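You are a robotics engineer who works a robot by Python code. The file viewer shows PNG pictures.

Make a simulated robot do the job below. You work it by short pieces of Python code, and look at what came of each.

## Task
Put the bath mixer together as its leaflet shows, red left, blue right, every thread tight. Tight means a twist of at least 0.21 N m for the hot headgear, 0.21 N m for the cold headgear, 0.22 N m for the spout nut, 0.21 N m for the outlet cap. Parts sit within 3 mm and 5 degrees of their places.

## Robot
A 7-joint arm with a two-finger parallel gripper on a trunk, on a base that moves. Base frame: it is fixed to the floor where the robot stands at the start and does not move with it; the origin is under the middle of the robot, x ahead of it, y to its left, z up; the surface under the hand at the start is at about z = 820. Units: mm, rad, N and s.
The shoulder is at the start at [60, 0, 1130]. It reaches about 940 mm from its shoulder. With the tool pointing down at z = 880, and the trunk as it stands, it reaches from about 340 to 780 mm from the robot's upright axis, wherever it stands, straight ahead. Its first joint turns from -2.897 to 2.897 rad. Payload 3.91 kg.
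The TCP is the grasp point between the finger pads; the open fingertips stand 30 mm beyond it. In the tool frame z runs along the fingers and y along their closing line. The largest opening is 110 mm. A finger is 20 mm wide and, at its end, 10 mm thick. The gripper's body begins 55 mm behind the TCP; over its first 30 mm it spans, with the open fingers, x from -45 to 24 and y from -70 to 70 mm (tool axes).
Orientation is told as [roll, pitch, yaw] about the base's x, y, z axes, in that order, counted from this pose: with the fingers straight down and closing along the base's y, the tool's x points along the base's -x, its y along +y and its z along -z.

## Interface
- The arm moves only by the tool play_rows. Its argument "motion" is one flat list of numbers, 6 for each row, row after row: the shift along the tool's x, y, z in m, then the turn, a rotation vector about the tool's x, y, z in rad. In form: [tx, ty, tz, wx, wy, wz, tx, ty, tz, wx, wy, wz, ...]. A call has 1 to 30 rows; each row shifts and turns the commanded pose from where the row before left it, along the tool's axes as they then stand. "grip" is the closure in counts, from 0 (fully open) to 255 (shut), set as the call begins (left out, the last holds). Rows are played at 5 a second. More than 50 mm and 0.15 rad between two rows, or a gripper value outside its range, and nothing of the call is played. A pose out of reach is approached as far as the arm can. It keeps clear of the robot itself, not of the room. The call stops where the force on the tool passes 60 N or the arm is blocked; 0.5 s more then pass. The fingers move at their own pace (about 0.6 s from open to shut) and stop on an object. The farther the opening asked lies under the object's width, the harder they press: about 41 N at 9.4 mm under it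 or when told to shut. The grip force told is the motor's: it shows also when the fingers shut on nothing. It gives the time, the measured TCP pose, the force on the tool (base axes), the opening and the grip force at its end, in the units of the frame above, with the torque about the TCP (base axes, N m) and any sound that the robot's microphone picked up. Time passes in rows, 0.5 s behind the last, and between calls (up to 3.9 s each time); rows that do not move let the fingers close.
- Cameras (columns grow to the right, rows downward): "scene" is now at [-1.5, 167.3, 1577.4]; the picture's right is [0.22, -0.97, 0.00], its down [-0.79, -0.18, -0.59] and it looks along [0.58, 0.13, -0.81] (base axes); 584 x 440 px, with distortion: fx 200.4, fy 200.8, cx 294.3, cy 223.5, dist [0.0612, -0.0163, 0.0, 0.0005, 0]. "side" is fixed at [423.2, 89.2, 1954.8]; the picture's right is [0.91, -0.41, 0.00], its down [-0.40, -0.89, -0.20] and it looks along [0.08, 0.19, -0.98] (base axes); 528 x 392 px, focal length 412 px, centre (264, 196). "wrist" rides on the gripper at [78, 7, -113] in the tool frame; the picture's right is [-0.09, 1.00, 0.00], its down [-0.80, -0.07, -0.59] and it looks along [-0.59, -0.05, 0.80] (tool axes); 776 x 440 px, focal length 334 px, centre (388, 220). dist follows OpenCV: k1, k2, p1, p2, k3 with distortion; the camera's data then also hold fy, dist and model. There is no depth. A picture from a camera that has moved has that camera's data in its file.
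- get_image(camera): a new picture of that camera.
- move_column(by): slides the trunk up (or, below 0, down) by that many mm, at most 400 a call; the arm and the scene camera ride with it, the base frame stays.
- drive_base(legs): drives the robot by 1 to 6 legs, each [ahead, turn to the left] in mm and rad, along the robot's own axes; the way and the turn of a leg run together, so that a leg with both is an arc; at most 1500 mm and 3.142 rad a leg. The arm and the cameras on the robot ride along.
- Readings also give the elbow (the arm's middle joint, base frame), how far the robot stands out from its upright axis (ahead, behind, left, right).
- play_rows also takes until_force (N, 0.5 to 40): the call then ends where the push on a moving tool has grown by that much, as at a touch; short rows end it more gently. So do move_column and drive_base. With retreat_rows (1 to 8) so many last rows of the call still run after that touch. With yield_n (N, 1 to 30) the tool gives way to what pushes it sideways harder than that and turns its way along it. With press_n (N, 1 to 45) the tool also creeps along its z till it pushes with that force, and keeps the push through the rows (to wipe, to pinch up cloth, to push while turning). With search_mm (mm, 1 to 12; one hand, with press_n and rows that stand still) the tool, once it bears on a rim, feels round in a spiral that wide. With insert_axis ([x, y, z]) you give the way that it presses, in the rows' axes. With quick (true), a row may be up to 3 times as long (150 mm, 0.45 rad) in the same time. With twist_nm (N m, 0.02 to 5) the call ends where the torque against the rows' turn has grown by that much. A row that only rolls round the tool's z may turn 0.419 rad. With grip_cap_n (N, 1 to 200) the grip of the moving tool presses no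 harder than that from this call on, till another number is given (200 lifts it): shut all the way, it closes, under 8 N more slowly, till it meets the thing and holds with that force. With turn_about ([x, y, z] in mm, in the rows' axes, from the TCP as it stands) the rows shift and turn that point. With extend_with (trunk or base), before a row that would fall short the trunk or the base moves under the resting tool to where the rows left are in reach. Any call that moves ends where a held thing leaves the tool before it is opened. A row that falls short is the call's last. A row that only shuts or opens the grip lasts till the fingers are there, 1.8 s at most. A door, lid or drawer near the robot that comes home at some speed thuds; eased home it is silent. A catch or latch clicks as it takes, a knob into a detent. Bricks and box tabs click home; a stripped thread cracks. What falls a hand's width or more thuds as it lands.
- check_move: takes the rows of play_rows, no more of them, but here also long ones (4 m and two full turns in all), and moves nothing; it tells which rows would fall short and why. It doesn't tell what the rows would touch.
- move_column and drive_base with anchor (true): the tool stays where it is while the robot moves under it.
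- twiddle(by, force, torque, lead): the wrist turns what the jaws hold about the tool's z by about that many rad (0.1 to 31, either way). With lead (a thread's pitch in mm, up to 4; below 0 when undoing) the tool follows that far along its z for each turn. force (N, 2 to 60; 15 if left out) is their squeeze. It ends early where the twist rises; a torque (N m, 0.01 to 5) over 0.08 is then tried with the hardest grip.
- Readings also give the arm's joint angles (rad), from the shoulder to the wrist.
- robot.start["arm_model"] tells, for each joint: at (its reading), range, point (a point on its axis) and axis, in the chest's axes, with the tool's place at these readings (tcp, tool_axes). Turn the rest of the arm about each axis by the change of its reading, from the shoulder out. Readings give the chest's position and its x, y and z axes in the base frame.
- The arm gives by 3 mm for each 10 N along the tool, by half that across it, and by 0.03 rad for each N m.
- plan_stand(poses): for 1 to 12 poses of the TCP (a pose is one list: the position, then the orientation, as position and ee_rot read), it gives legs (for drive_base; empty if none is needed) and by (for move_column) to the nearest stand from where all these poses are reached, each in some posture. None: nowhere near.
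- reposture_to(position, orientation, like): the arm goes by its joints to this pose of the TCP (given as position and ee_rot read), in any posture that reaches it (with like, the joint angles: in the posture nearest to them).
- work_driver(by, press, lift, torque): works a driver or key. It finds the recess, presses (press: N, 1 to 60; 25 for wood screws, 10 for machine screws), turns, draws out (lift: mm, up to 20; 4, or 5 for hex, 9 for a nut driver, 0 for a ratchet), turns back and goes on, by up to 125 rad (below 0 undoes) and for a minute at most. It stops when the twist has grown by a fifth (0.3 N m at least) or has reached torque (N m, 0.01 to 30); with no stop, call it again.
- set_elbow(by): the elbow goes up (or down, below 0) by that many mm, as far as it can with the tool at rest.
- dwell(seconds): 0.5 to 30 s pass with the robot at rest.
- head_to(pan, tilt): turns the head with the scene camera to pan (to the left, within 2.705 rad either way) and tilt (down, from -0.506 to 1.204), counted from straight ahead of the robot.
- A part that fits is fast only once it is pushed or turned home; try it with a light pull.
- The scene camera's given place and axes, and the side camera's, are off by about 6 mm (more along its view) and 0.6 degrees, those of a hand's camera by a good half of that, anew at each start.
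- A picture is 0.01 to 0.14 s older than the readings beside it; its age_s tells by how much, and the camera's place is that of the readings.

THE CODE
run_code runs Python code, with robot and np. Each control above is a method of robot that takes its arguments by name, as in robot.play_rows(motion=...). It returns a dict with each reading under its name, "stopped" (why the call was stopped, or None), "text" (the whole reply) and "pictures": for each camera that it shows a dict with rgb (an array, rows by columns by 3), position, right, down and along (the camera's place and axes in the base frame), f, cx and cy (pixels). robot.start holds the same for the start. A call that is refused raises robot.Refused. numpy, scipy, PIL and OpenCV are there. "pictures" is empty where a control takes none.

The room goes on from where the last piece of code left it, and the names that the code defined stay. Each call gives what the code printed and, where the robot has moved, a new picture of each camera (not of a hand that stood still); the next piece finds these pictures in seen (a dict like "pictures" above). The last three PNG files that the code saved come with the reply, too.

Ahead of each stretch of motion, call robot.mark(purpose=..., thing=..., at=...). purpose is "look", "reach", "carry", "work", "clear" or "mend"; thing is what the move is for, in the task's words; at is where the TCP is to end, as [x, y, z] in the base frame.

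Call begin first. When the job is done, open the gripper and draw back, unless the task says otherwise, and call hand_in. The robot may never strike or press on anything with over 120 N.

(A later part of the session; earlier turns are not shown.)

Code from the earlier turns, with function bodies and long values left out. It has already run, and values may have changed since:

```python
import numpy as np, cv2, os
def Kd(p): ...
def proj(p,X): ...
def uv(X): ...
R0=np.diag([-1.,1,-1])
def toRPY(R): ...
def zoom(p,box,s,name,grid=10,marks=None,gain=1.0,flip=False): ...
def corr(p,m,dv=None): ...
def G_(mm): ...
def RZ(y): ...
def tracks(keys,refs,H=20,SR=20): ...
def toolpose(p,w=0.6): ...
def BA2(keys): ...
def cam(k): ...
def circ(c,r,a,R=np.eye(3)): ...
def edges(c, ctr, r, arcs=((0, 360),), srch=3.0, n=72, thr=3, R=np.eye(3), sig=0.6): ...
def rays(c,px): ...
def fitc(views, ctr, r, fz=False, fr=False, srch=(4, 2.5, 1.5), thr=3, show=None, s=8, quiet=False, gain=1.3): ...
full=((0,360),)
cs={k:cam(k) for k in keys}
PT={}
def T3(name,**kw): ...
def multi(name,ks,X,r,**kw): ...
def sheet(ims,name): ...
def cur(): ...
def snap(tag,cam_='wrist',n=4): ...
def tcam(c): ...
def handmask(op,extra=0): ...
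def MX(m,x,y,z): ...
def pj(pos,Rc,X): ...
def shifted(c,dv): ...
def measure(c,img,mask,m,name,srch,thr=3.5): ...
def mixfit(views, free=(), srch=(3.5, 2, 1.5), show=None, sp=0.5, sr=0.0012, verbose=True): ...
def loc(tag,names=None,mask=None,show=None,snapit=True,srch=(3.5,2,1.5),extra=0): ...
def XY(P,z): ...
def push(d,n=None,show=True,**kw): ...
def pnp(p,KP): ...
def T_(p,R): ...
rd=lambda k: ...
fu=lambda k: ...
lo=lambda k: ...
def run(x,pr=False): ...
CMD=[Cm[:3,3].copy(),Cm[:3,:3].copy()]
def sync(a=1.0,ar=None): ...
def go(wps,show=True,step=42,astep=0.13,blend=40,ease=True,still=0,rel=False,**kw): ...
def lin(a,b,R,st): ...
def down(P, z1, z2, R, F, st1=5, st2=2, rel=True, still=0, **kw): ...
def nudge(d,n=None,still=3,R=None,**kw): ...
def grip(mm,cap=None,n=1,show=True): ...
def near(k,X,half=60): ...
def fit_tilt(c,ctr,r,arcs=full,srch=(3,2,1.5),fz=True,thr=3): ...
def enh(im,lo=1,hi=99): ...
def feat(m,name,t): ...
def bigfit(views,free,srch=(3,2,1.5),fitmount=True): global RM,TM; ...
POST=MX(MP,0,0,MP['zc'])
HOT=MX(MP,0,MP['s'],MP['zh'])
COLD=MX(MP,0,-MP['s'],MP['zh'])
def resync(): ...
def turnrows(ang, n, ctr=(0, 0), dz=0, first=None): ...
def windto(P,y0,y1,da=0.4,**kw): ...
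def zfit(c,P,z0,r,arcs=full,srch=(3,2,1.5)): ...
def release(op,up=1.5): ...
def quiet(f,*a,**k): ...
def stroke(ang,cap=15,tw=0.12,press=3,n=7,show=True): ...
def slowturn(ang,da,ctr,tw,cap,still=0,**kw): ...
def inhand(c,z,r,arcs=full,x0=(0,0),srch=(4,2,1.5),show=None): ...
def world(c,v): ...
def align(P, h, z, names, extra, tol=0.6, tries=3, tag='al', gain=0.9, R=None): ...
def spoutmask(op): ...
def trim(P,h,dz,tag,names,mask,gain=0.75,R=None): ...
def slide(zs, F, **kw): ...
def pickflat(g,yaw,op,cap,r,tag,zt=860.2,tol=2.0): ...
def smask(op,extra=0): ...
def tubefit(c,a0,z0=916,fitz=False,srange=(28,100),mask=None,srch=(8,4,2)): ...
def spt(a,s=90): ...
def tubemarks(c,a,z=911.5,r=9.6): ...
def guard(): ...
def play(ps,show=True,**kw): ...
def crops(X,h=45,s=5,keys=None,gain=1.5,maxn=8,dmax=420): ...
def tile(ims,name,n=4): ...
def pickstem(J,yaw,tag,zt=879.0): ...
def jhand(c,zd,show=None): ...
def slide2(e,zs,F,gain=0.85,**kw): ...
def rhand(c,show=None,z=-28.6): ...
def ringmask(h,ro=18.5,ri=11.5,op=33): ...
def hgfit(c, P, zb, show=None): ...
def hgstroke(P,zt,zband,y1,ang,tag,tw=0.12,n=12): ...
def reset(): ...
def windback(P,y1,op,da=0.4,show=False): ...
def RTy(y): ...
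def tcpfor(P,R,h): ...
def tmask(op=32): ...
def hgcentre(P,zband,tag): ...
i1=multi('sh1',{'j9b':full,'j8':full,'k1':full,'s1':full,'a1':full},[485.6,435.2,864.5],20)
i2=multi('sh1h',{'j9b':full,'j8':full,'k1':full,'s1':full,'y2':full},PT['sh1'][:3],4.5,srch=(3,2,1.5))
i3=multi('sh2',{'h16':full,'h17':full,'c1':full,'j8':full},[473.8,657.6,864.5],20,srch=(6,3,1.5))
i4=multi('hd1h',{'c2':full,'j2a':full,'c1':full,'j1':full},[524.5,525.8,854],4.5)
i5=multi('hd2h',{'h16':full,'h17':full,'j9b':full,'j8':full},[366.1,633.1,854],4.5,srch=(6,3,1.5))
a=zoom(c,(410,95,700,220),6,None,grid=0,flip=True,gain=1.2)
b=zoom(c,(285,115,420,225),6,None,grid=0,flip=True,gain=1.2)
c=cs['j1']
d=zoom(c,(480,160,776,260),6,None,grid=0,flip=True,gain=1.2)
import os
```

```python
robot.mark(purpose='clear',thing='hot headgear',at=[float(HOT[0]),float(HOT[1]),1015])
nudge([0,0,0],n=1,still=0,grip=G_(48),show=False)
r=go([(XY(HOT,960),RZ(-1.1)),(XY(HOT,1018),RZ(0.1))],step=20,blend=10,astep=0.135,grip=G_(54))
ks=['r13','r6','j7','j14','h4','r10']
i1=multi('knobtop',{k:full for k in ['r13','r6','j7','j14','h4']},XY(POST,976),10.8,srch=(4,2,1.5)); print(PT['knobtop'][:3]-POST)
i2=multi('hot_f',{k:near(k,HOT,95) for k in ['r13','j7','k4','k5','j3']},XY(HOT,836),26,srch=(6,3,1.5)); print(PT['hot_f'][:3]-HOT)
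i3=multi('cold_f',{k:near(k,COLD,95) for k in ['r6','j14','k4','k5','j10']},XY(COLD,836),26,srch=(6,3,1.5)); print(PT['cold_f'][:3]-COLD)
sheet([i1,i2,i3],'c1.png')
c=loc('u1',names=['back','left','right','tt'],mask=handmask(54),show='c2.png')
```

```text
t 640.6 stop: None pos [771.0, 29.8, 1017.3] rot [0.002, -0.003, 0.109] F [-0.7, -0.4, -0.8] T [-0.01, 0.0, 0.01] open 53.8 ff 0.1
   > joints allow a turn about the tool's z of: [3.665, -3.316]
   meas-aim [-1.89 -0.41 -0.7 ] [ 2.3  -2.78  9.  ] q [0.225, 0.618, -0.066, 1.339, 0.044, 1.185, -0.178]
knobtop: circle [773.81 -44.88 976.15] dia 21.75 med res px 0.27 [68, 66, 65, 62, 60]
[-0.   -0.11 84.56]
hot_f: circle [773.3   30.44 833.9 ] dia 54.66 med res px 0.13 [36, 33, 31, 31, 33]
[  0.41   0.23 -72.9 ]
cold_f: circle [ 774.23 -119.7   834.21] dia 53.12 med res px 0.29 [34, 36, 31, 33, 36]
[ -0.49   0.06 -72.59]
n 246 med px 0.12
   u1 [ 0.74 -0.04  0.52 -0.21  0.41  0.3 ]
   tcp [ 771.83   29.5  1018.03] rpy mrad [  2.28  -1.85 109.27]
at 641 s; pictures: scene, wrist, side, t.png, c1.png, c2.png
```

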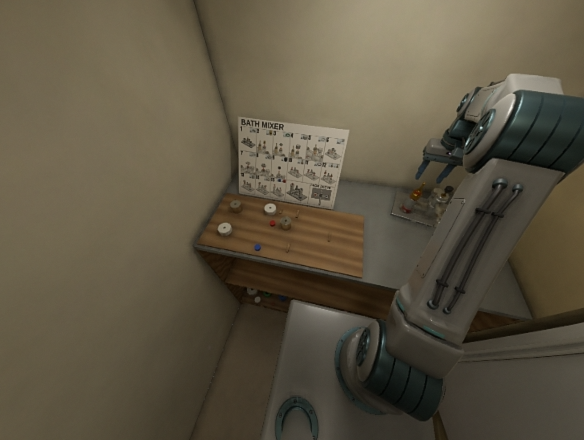

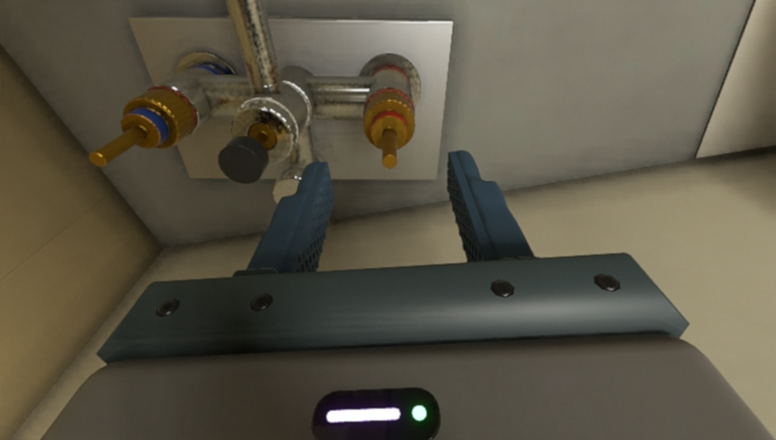

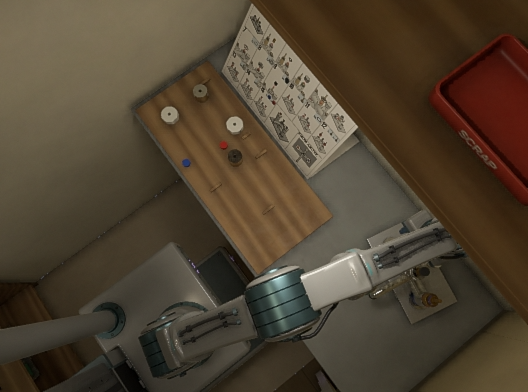

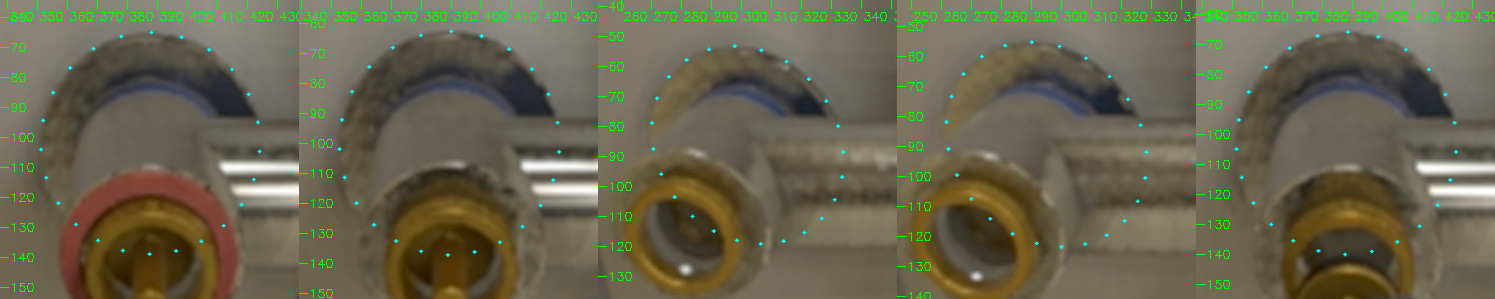

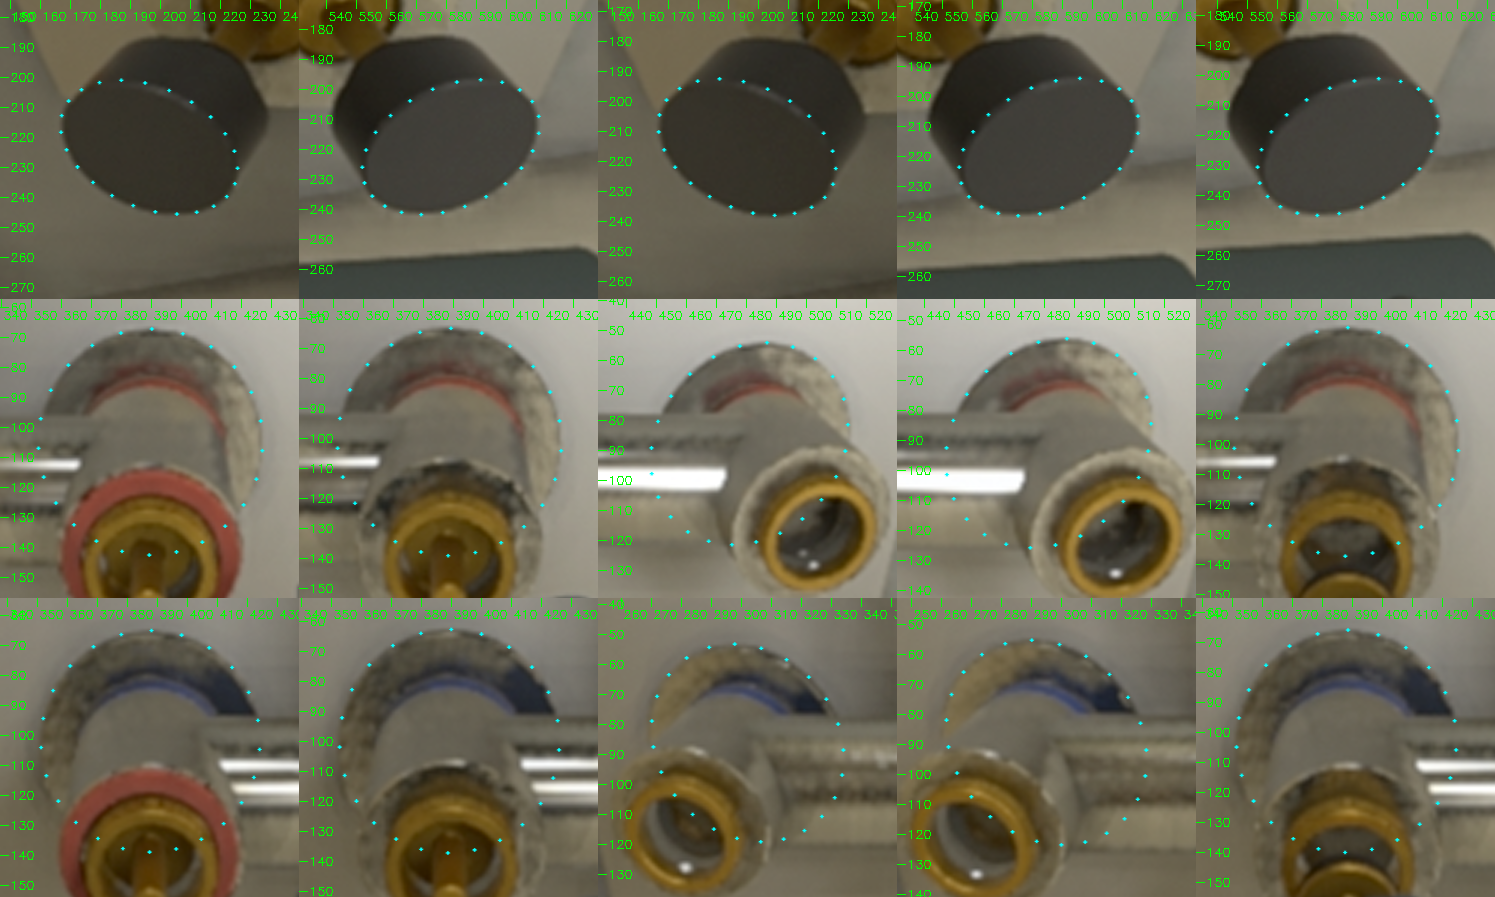

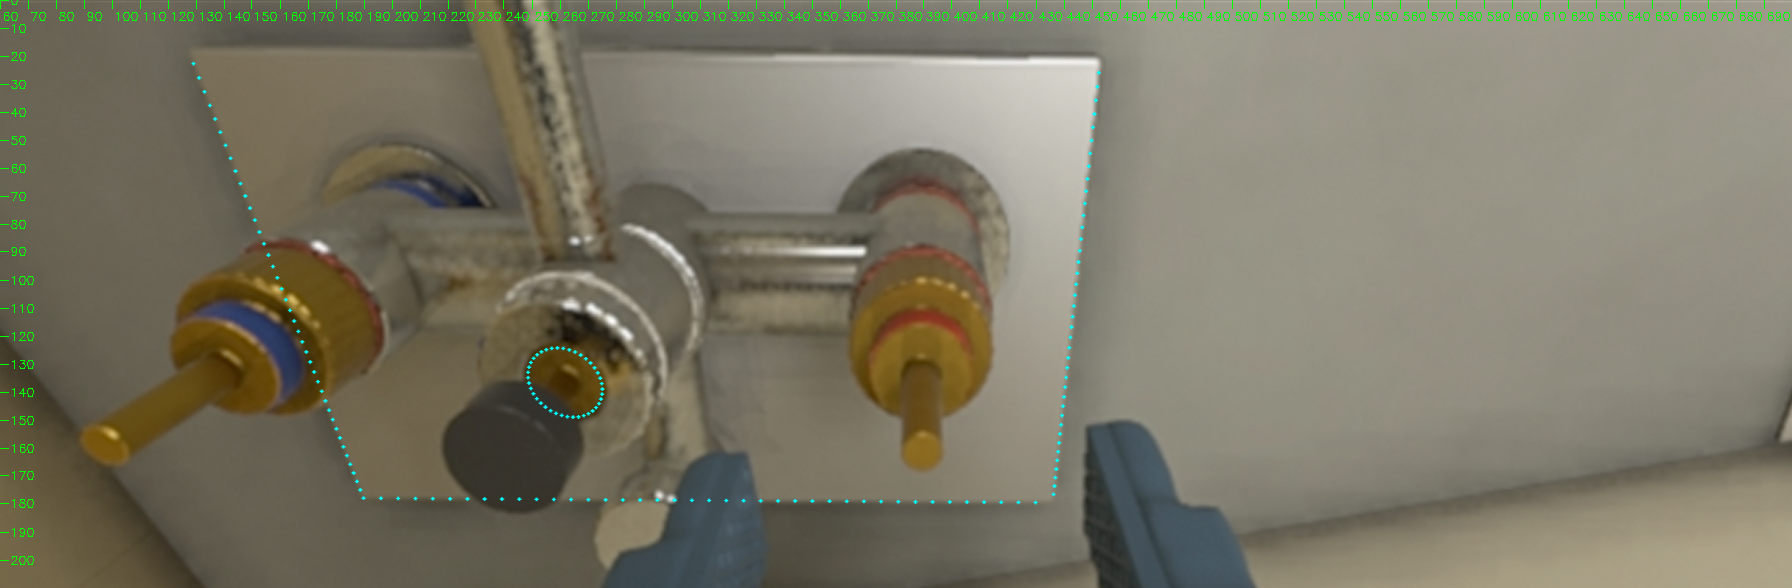

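```python
XF={'knob':(XY(POST,976.15)+[0,-0.05,0],10.87,0,360),'hot_f':(XY(HOT,834.0),26.95,100,260),'cold_f':(XY(COLD,834.0),26.95,100,260)}
if '_feat2' not in globals(): _feat2=feat
def feat(m,name,t):
    if name in XF:
        P,r,a0,a1=XF[name]; return circ(P,r,np.radians(a0+(a1-a0)*np.asarray(t)))
    return _feat2(m,name,t)
NU=['back','left','right','tt','knob','hot_f','cold_f']
c=loc('u1',names=NU,mask=handmask(54),snapit=False)
zh=zfit(c,HOT,970,3.9,srch=(5,3,1.5)); zc=zfit(c,COLD,970,3.9,srch=(5,3,1.5))
print(zfit(c,HOT,933,11.1), zfit(c,COLD,933,11.1))
S1=np.array([485.2,435.0,865.4])
robot.mark(purpose='reach',thing='first shroud',at=[485.2,435.0,880])
r=go([(np.array([730,90,1020.]),RZ(0.12)),(np.array([505,405,965.]),RZ(0.227)),(XY(S1,940),RZ(0.227)),(XY(S1,910),RZ(0.227))],blend=25,grip=G_(56))
c=snap('u2'); x=fitc([(c,full)],S1,20.1,fz=True,srch=(6,3,1.5),show='c1.png'); y=fitc([(c,full)],x[:3],4.6,fz=True,srch=(2,1.5))
```

```text
n 374 med px 0.14
   u1 [ 0.89 -0.1   0.58  0.05  1.25  0.13]
   tcp [ 771.98   29.44 1018.09] rpy mrad [  2.63  -1.05 109.1 ]
   top if centred [772.9   30.   971.23] dia 7.88
   top if centred [ 774.69 -119.78  971.04] dia 8.12
   top if centred [772.9   30.01 934.58] dia 22.7
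   top if centred [ 774.63 -119.82  933.27] dia 22.0
934.5755191887952 933.273202944337
t 643.9 stop: None pos [482.2, 430.9, 908.6] rot [0.0, -0.001, 0.235] F [0.1, -0.2, 0.5] T [0.0, -0.02, 0.02] open 56.4 ff 0.1
   > joints allow a turn about the tool's z of: [3.316, -4.538]
   meas-aim [-3.  -4.1 -1.4] [ 0.23 -0.97  8.  ] q [-0.583, 0.508, 0.115, 1.887, -0.082, 0.75, 0.738]
circle [485.58 435.17 865.4 ] dia 40.69 med res px 0.24 [65]
circle [485.74 434.84 865.4 ] dia 9.63 med res px 0.14 [69]
at 644 s; pictures: scene, wrist, side, c1.png
```

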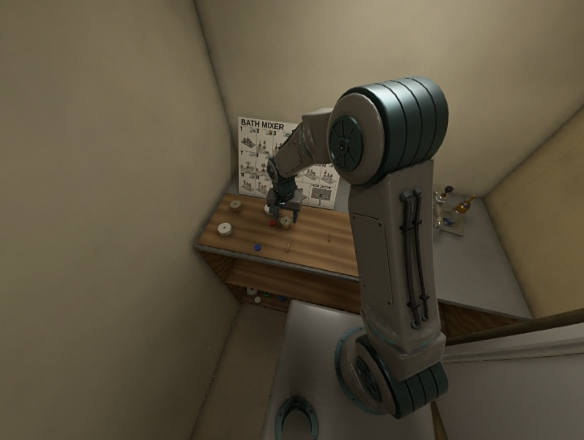

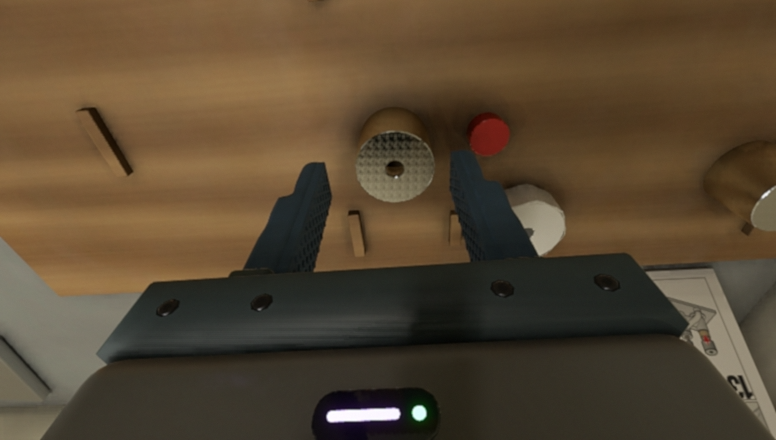

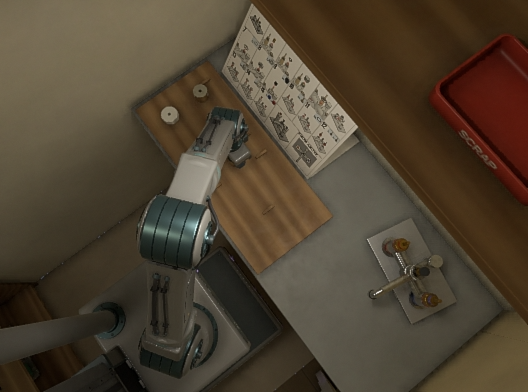

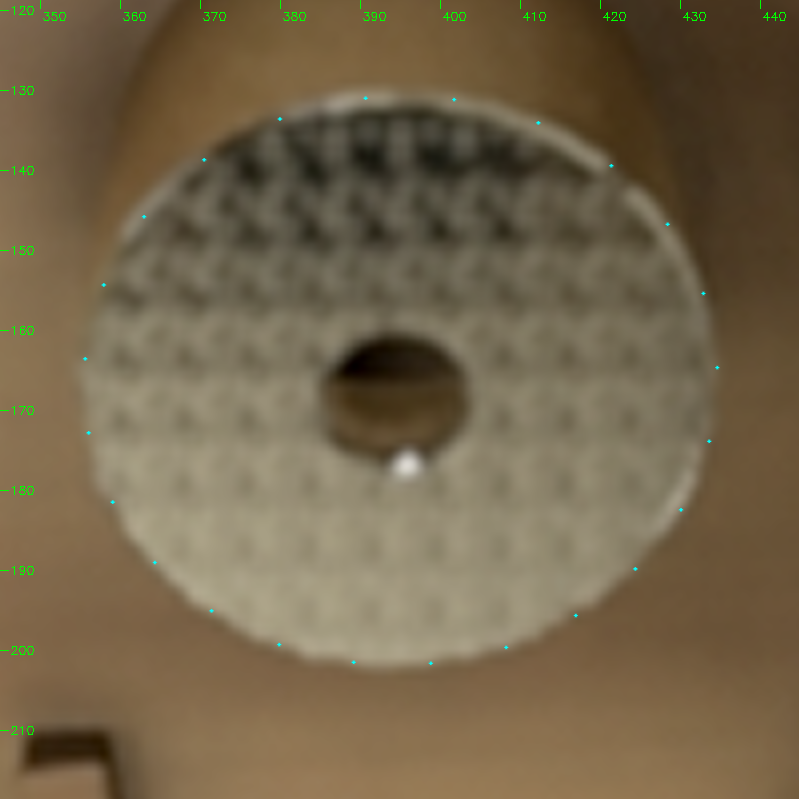

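```python
def pickround(P,ztop,r,zt,yaw,op,cap,tag,rh=None):
    sync(0.8,0.7)
    r_=go([(XY(P,ztop+34),RZ(yaw)),(XY(P,zt),RZ(yaw))],step=9,blend=5,grip=G_(op),until_force=6)
    assert not r_['stopped']
    c=snap(tag+'a'); x=fitc([(c,full)],XY(P,ztop),rh or r,fz=True,srch=(5,3,1.5)); d=R0@c['R'].T@(x[:3]-c['tcp']); print('in tool',d,c['tcp'])
    e=np.r_[x[:2]-c['tcp'][:2],0]; assert np.linalg.norm(e)<4.5
    if abs(d[1])>0.8 or abs(d[0])>1.5: nudge(0.75*e,n=1,still=1,show=False)
    nudge([0,0,0],n=1,still=1,grip=255,grip_cap_n=cap)
    c=snap(tag+'b'); z=ztop-c['tcp'][2]; h=inhand(c,z,rh or r,show='c1.png'); print(h,c['tcp'],toRPY(c['R'])*1e3); return h
hs=pickround(np.array([485.5,435.0,0]),865.4,20.1,880,0.227,52,20,'u3',rh=4.7)
print(inhand(cs['u3b'],hs[2],20.1,arcs=((-60,60),(120,240))))
```

```text
t 645.5 stop: None pos [482.6, 435.6, 879.8] rot [0.0, -0.001, 0.235] F [1.1, 0.5, 0.2] T [0.01, 0.01, 0.02] open 52.4 ff 0.0
   > joints allow a turn about the tool's z of: [3.142, -4.538]
   meas-aim [-2.9  0.6 -0.2] [ 0.23 -0.97  8.  ] q [-0.592, 0.567, 0.106, 1.89, -0.093, 0.688, 0.747]
circle [484.39 435.24 865.4 ] dia 9.92 med res px 0.15 [66]
in tool [  2.04   0.21 -14.25] [482.44 434.56 879.65]
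t 647.6 stop: None pos [484.4, 434.8, 879.2] rot [-0.002, -0.001, 0.235] F [0.0, 0.3, 0.1] T [0.01, 0.0, 0.02] open 39.7 ff 19.9
   > mean force: [-0.07, 0.01, 0.13]
   > joints allow a turn about the tool's z of: [3.142, -4.538]
circle [  0.67   0.03 -13.54] dia 10.1 med res px 0.14 [66]
[  0.67   0.03 -13.54] [484.27 434.56 878.94] [ -0.96  -0.87 234.29]
circle [  0.47   0.05 -13.54] dia 40.82 med res px 0.26 [43]
[  0.47   0.05 -13.54]
at 648 s; pictures: scene, wrist, side, c1.png
```

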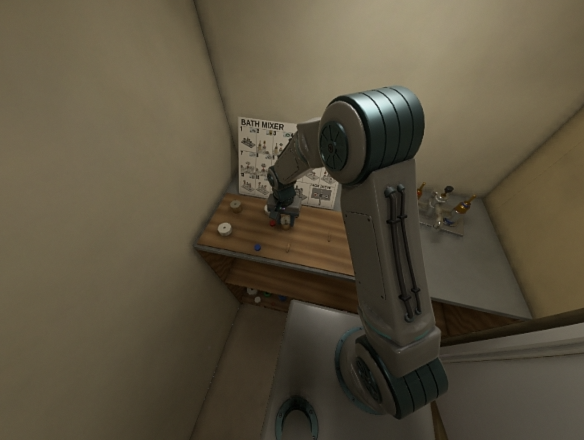

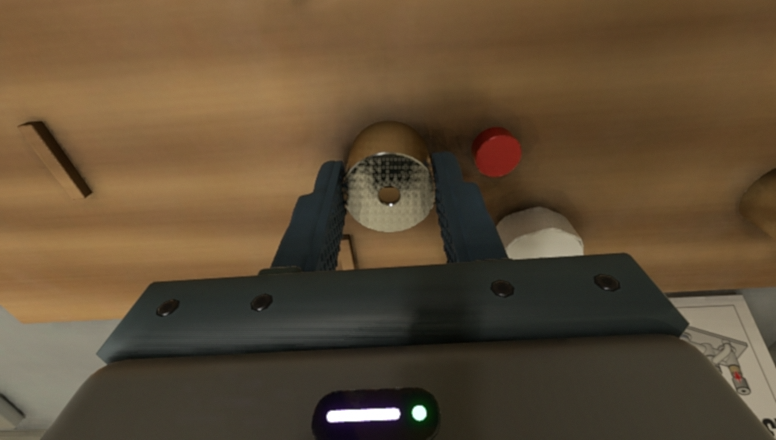

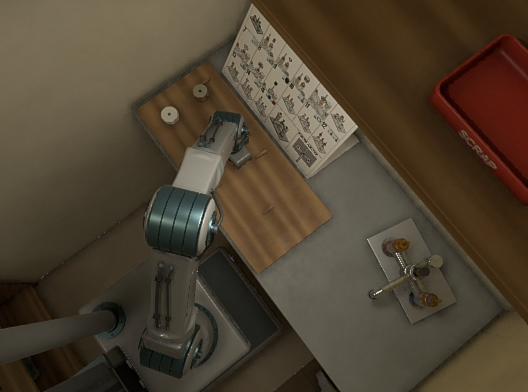

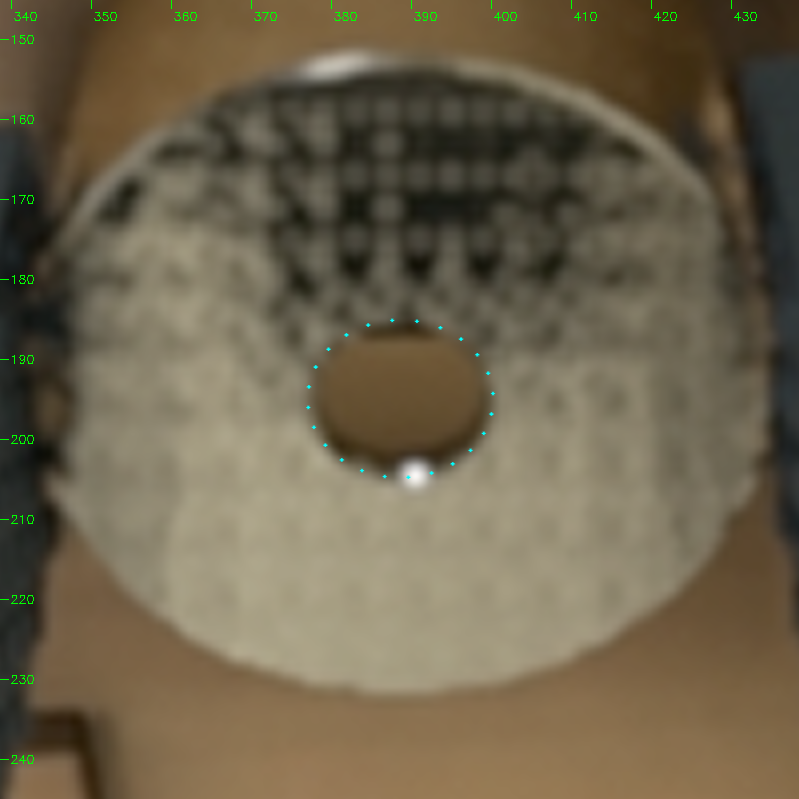

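```python
hs=np.array([0.55,0.04,-13.5])
robot.mark(purpose='carry',thing='first shroud',at=[float(COLD[0]),float(COLD[1]),950])
p=CMD[0].copy()
r=go([(p+[0,0,55],RZ(0.227)),(np.array([515,380,985.]),RZ(0.2)),(np.array([725,-95,1050.]),RZ(0.1)),(XY(COLD,1048),RZ(0.1)),(XY(COLD,1031),RZ(0.1))],blend=20)
ms=handmask(40,(22,-51,-12))
c=loc('u4',names=NU,mask=ms,show='c2.png'); print(inhand(c,hs[2],4.7,x0=hs[:2])); e=world(c,hs)-XY(COLD,971.1); print(e)
assert np.linalg.norm(e[:2])<7
sync(0,0.6)
c,e=trim(XY(COLD,971.1),hs,993-c['tcp'][2],'u5',NU,ms,gain=0.7,R=RZ(0.1)) if False else (None,e)
ps=lin(CMD[0],CMD[0]+np.r_[-0.7*e[:2],-10],RZ(0.1),5); ps+=lin(ps[-1][0],ps[-1][0]+[0,0,993+10-cur()[0][2]],RZ(0.1),5)
r=play(ps,until_force=4)
c=loc('u5',names=NU,mask=ms); e=world(c,hs)-XY(COLD,971.1); print(e); zoom(c,(338,140,438,240),8,'c1.png',gain=1.3)
```

```text
t 651.9 stop: None pos [774.2, -119.7, 1030.2] rot [0.001, 0.004, 0.109] F [0.2, 0.4, 0.7] T [0.01, -0.03, 0.03] open 39.7 ff 20.4
   > joints allow a turn about the tool's z of: [3.84, -2.793]
   meas-aim [-0.53  0.06 -0.8 ] [0.58 4.08 9.  ] q [0.417, 0.698, -0.162, 1.168, 0.106, 1.286, -0.454]
n 342 med px 0.25
   u4 [ 1.    0.53  0.01 -0.95 -0.   -0.91]
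   tcp [ 775.93 -119.12 1029.37] rpy mrad [  0.04   3.54 107.48]
circle [  0.93   0.25 -13.5 ] dia 9.54 med res px 0.22 [65]
[  0.93   0.25 -13.5 ]
[ 1.7   0.74 44.77]
t 654.2 stop: None pos [774.3, -119.6, 994.1] rot [0.0, 0.003, 0.1] F [0.4, 0.3, -0.7] T [-0.02, 0.03, 0.03] open 39.7 ff 20.3
   > joints allow a turn about the tool's z of: [3.84, -2.967]
n 299 med px 0.19
   u5 [-0.17  0.04 -0.21  0.24  0.24 -1.32]
   tcp [ 774.52 -118.88  994.44] rpy mrad [-0.77  3.8  99.38]
[0.29 0.96 9.84]
at 654 s; pictures: scene, wrist, side, c2.png, c1.png
```

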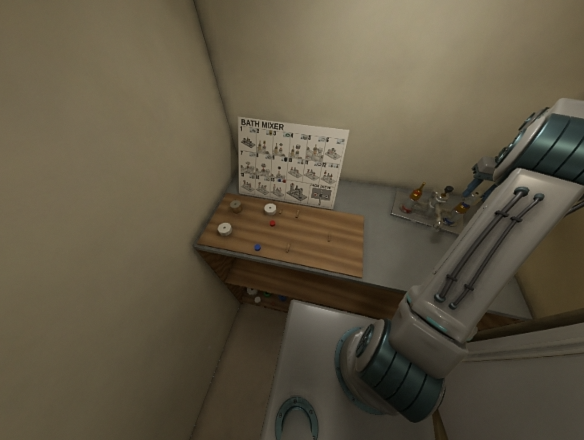

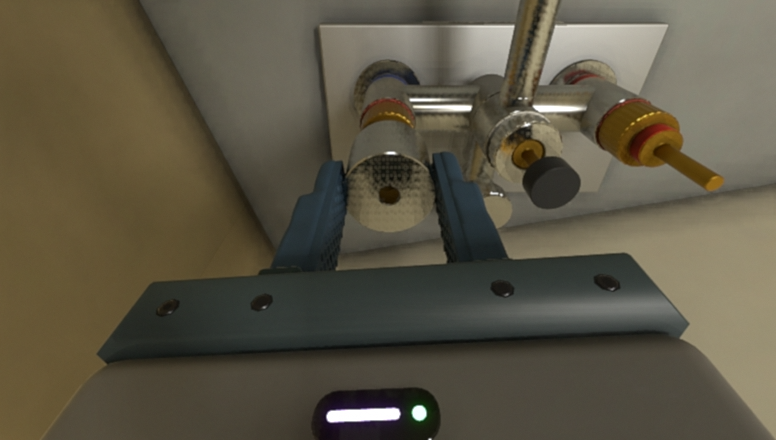

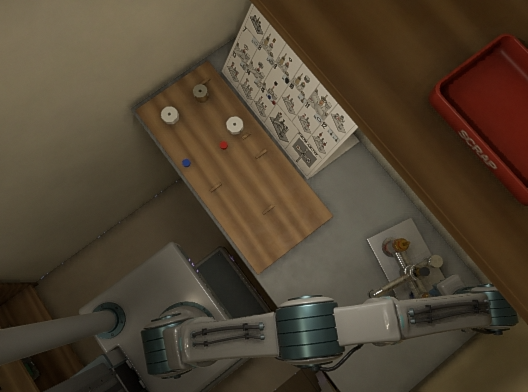

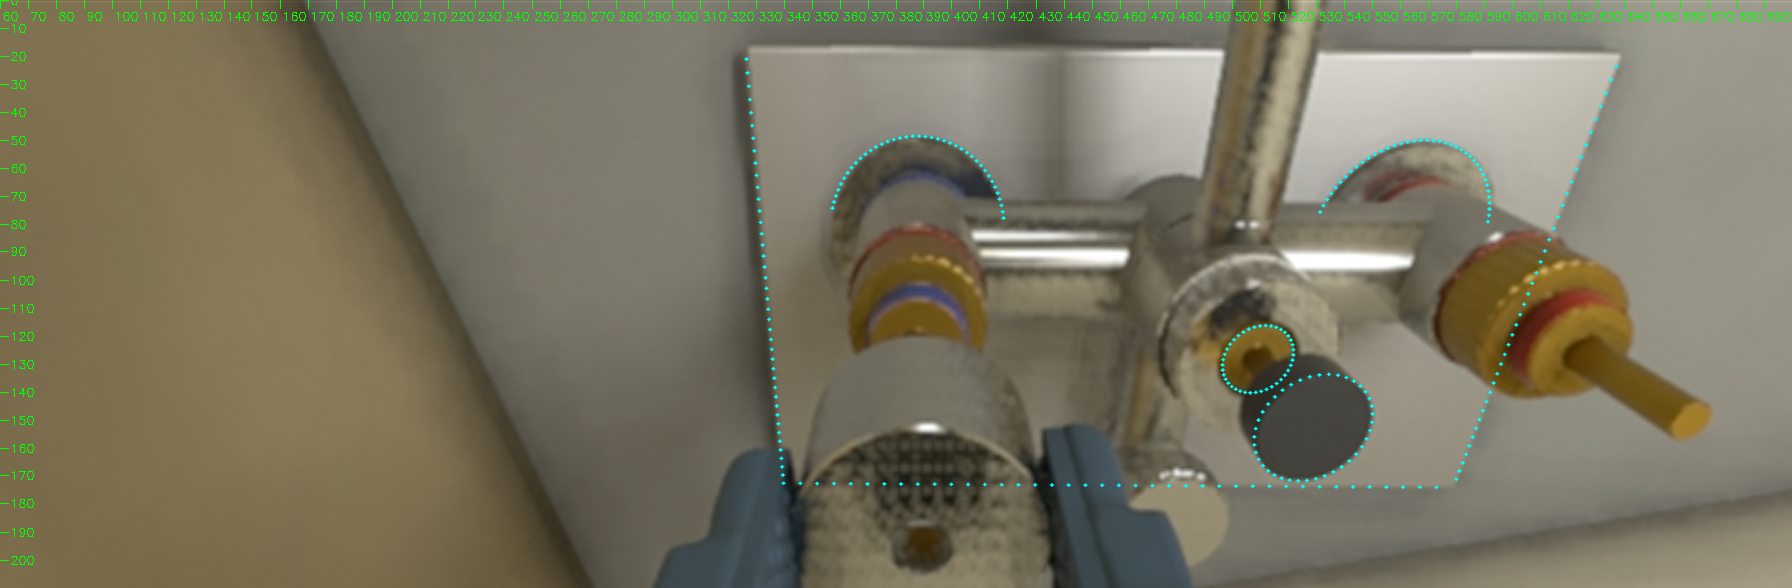

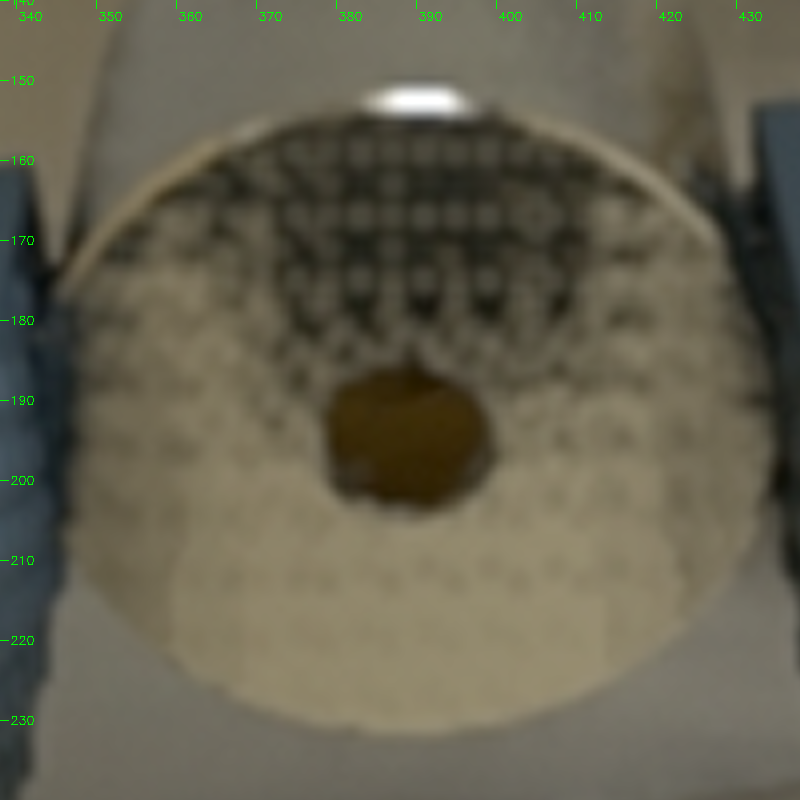

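```python
hs=np.array([0.65,0.1,-13.5]); TOPC=XY(COLD,971.1); TOPH=XY(HOT,971.1)
c,e=trim(TOPC,hs,-2,'u6',NU,ms,gain=0.75)
if np.linalg.norm(e[:2])<0.9:
    r=slide2(e,[(982,1.3)],3,gain=0.7)
    c=loc('u7',names=NU,mask=ms); e=world(c,hs)-TOPC; print(e); zoom(c,(338,140,438,240),8,'c1.png',gain=1.3)
```

```text
off [-0.37  0.5   7.12] tcp [ 773.76 -119.41  991.72] F [0.0, -0.2, 0.4] rpy [-1.15  3.34 98.81]
t 656.9 stop: None pos [774.2, -120.7, 983.3] rot [-0.002, 0.003, 0.1] F [-0.2, -0.1, 0.4] T [0.01, -0.02, -0.03] open 39.7 ff 19.5
   > joints allow a turn about the tool's z of: [3.84, -2.967]
n 294 med px 0.18
   u7 [ 0.25  0.29 -0.49  0.4  -0.28 -1.26]
   tcp [ 774.26 -120.01  981.9 ] rpy mrad [-1.11  3.8  99.17]
[ 0.12 -0.11 -2.71]
at 657 s; pictures: scene, wrist, side, c1.png
```

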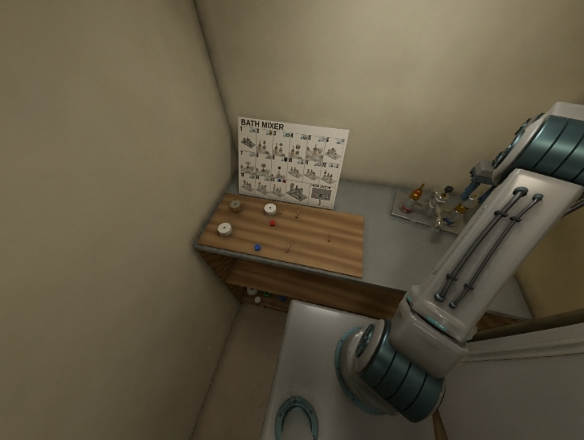

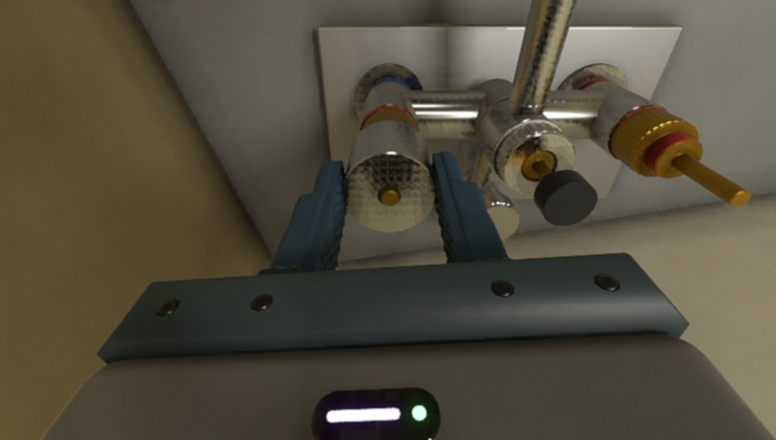

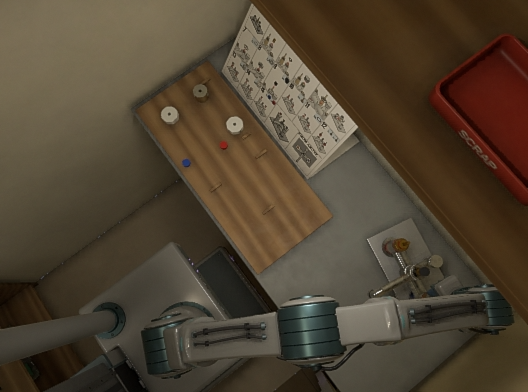

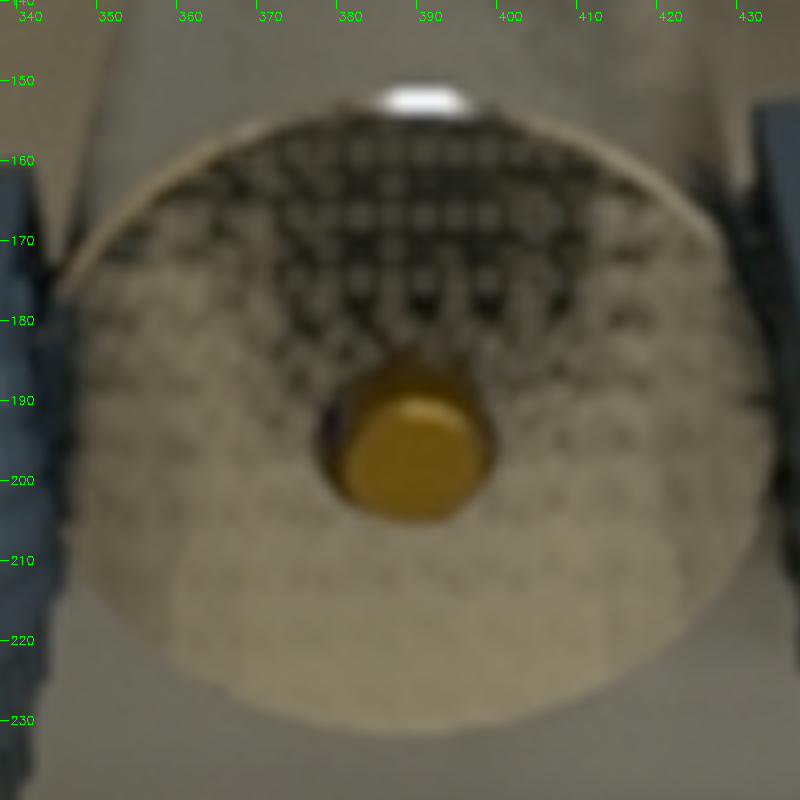

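```python
r=slide([(975,3),(969,1.8),(954,3.5),(945,1.3)],6)
c=loc('u8',names=NU,mask=ms); e=world(c,hs); print(e-XY(COLD,0)); zoom(c,(328,100,448,240),6,'c1.png',gain=1.3); print(inhand(c,hs[2],20.3,arcs=((-60,60),(120,240))))
```

```text
t 661.1 stop: stopped in row 18: the force on the tool changed by as much as was asked; the commanded pose now lies on the row's line, as far along as the tool got pos [774.0, -120.1, 951.5] rot [-0.001, 0.001, 0.1] F [0.3, -0.3, -0.2] T [0.04, 0.02, -0.01] open 39.7 ff 20.2
   > joints allow a turn about the tool's z of: [3.84, -3.142]
   > stopped in row 18: the force on the tool changed by as much as was asked; the commanded pose now lies on the row's line, as far along as the tool got
n 255 med px 0.22
   u8 [ 0.73 -0.67 -0.27 -1.81  0.04 -1.06]
   tcp [ 773.93 -120.27  950.81] rpy mrad [-2.13 -0.01 99.22]
[ -0.16  -0.37 937.31]
circle [  1.25   0.01 -13.5 ] dia 39.93 med res px 0.21 [37]
[  1.25   0.01 -13.5 ]
at 661 s; pictures: scene, wrist, side, c1.png
```

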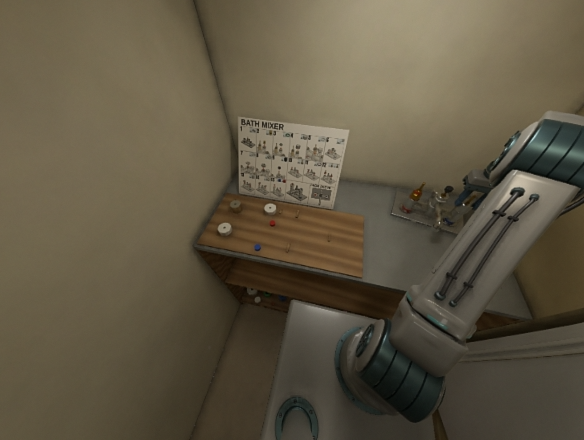

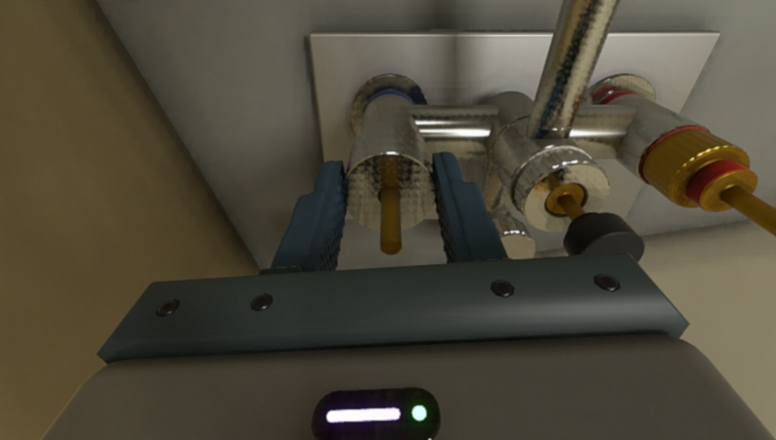

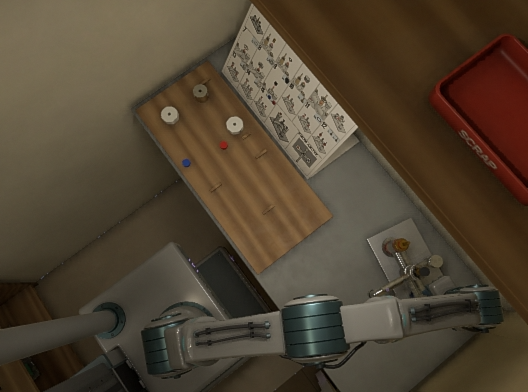

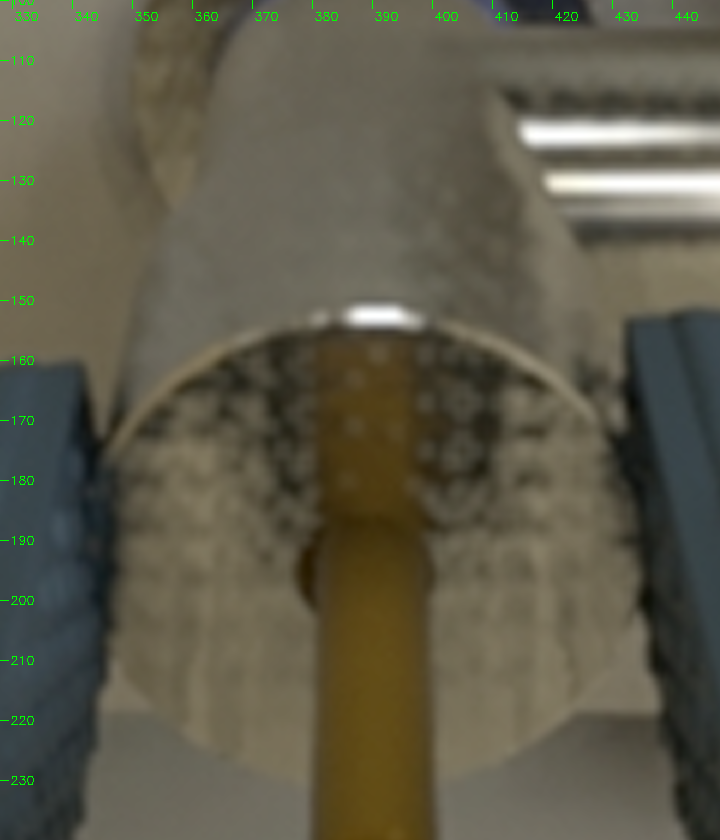

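```python
CMD[0]=cur()[0]; sync(0,0.6)
robot.mark(purpose='work',thing='first shroud',at=[float(COLD[0]),float(COLD[1]),949])
r=slide([(941,1.6)],16,grip=255,grip_cap_n=200)
c=loc('u9',names=NU,mask=ms); e=world(c,hs); print(e-XY(COLD,0)); zoom(c,(328,100,448,240),6,'c1.png',gain=1.3); print(inhand(c,hs[2],20.3,arcs=((-60,60),(120,240))))
```

```text
t 663.4 stop: stopped in row 7: the force on the tool changed by as much as was asked; the commanded pose now lies on the row's line, as far along as the tool got pos [773.5, -120.4, 949.8] rot [-0.001, -0.008, 0.102] F [0.4, 0.3, 1.6] T [0.0, -0.02, -0.02] open 39.1 ff 37.9
   > joints allow a turn about the tool's z of: [3.84, -3.142]
   > stopped in row 7: the force on the tool changed by as much as was asked; the commanded pose now lies on the row's line, as far along as the tool got
n 251 med px 0.2
   u9 [ 0.37  0.55 -0.94 -0.65  0.29 -1.1 ]
   tcp [ 774.03 -120.13  949.51] rpy mrad [ -2.71  -6.9  100.76]
[  0.04  -0.23 936.01]
circle [  1.99  -0.04 -13.5 ] dia 40.35 med res px 0.22 [40]
[  1.99  -0.04 -13.5 ]
at 663 s; pictures: scene, wrist, side, c1.png
```

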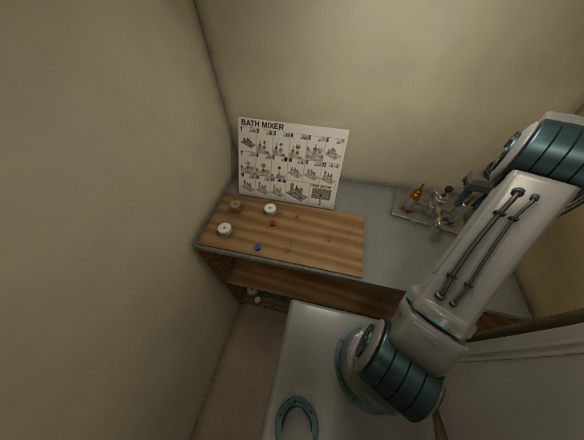

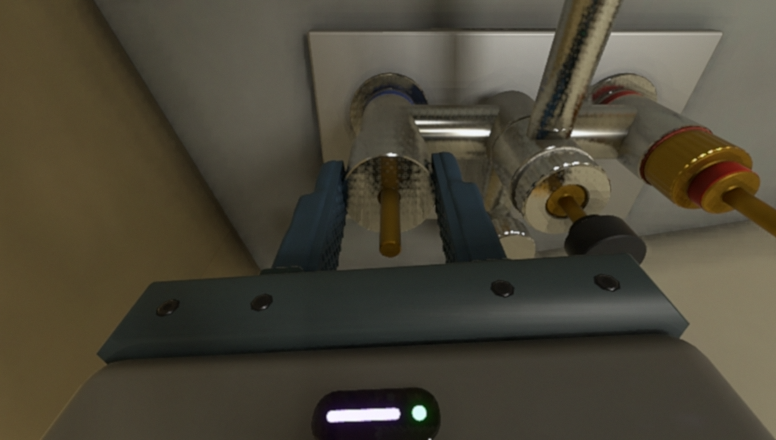

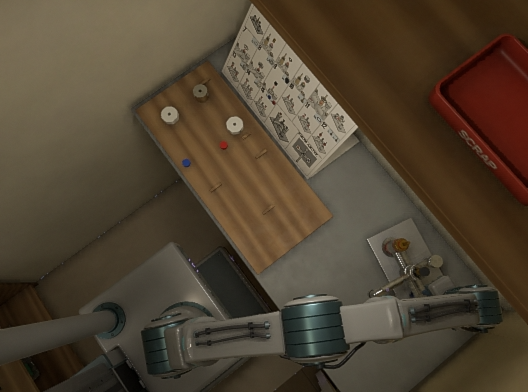

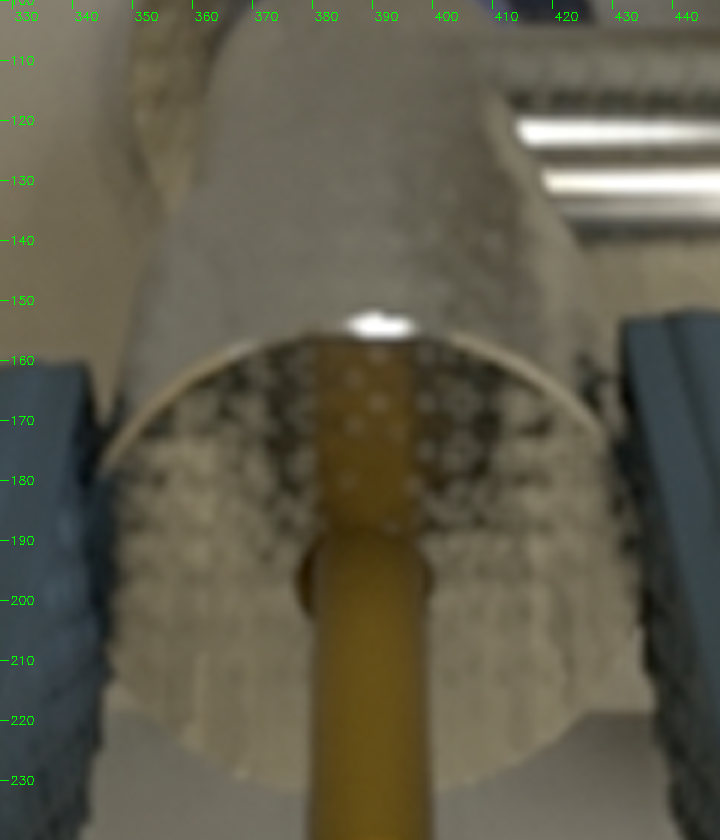

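```python
CMD[0]=cur()[0]; sync(0,0.6)
robot.mark(purpose='clear',thing='first shroud',at=[float(COLD[0]),float(COLD[1]),1020])
nudge([0,0,0],n=1,still=0,grip=G_(52),show=False)
r=go([(XY(COLD,1018),RZ(0.1))],step=25,grip=G_(54))
c=loc('u10',names=NU,mask=handmask(54)); zfit(c,COLD,937,20.3,arcs=((100,260),(-60,60)),srch=(4,2,1.5)); zoom(c,(338,70,438,190),7,'c2.png',gain=1.3)
S2=np.array([472.6,657.5,865.4])
robot.mark(purpose='reach',thing='second shroud',at=[472.6,657.5,880])
sync(0,0.7)
r=go([(np.array([715,-85,1028.]),RZ(0.12)),(np.array([488,615,970.]),RZ(0.227)),(XY(S2,940),RZ(0.227)),(XY(S2,910),RZ(0.227))],blend=25,grip=G_(56))
c=snap('u11'); x=fitc([(c,full)],S2,20.2,fz=True,srch=(8,4,1.5),show='c1.png'); y=fitc([(c,full)],x[:3],4.6,fz=True,srch=(2,1.5))
```

```text
t 665.4 stop: None pos [774.2, -120.3, 1017.9] rot [0.005, 0.004, 0.102] F [1.1, -1.1, -0.3] T [-0.02, 0.03, 0.0] open 54.3 ff 0.1
   > joints allow a turn about the tool's z of: [3.84, -2.967]
   meas-aim [-0.53 -0.54 -0.1 ] [4.57 4.48 1.99] q [0.422, 0.705, -0.155, 1.19, 0.106, 1.258, -0.449]
n 374 med px 0.23
   u10 [ 0.93  0.77 -1.03 -0.34  0.5  -0.41]
   tcp [ 775.41 -119.49 1016.86] rpy mrad [  3.4    5.23 101.59]
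   top if centred [ 774.73 -119.94  938.2 ] dia 39.8
t 670.4 stop: None pos [473.3, 660.3, 906.5] rot [-0.004, 0.002, 0.225] F [-0.6, -0.7, -0.1] T [-0.03, -0.01, 0.02] open 56.8 ff 0.0
   > joints allow a turn about the tool's z of: [2.269, -4.363]
   meas-aim [ 0.7  2.8 -3.5] [-4.35  1.05 -2.  ] q [-0.853, 0.981, 0.096, 0.988, -0.089, 1.182, 0.942]
circle [473.22 656.29 865.4 ] dia 39.85 med res px 0.31 [65]
circle [472.87 655.97 865.4 ] dia 9.05 med res px 0.23 [56]
at 670 s; pictures: scene, wrist, side, c2.png, c1.png
```

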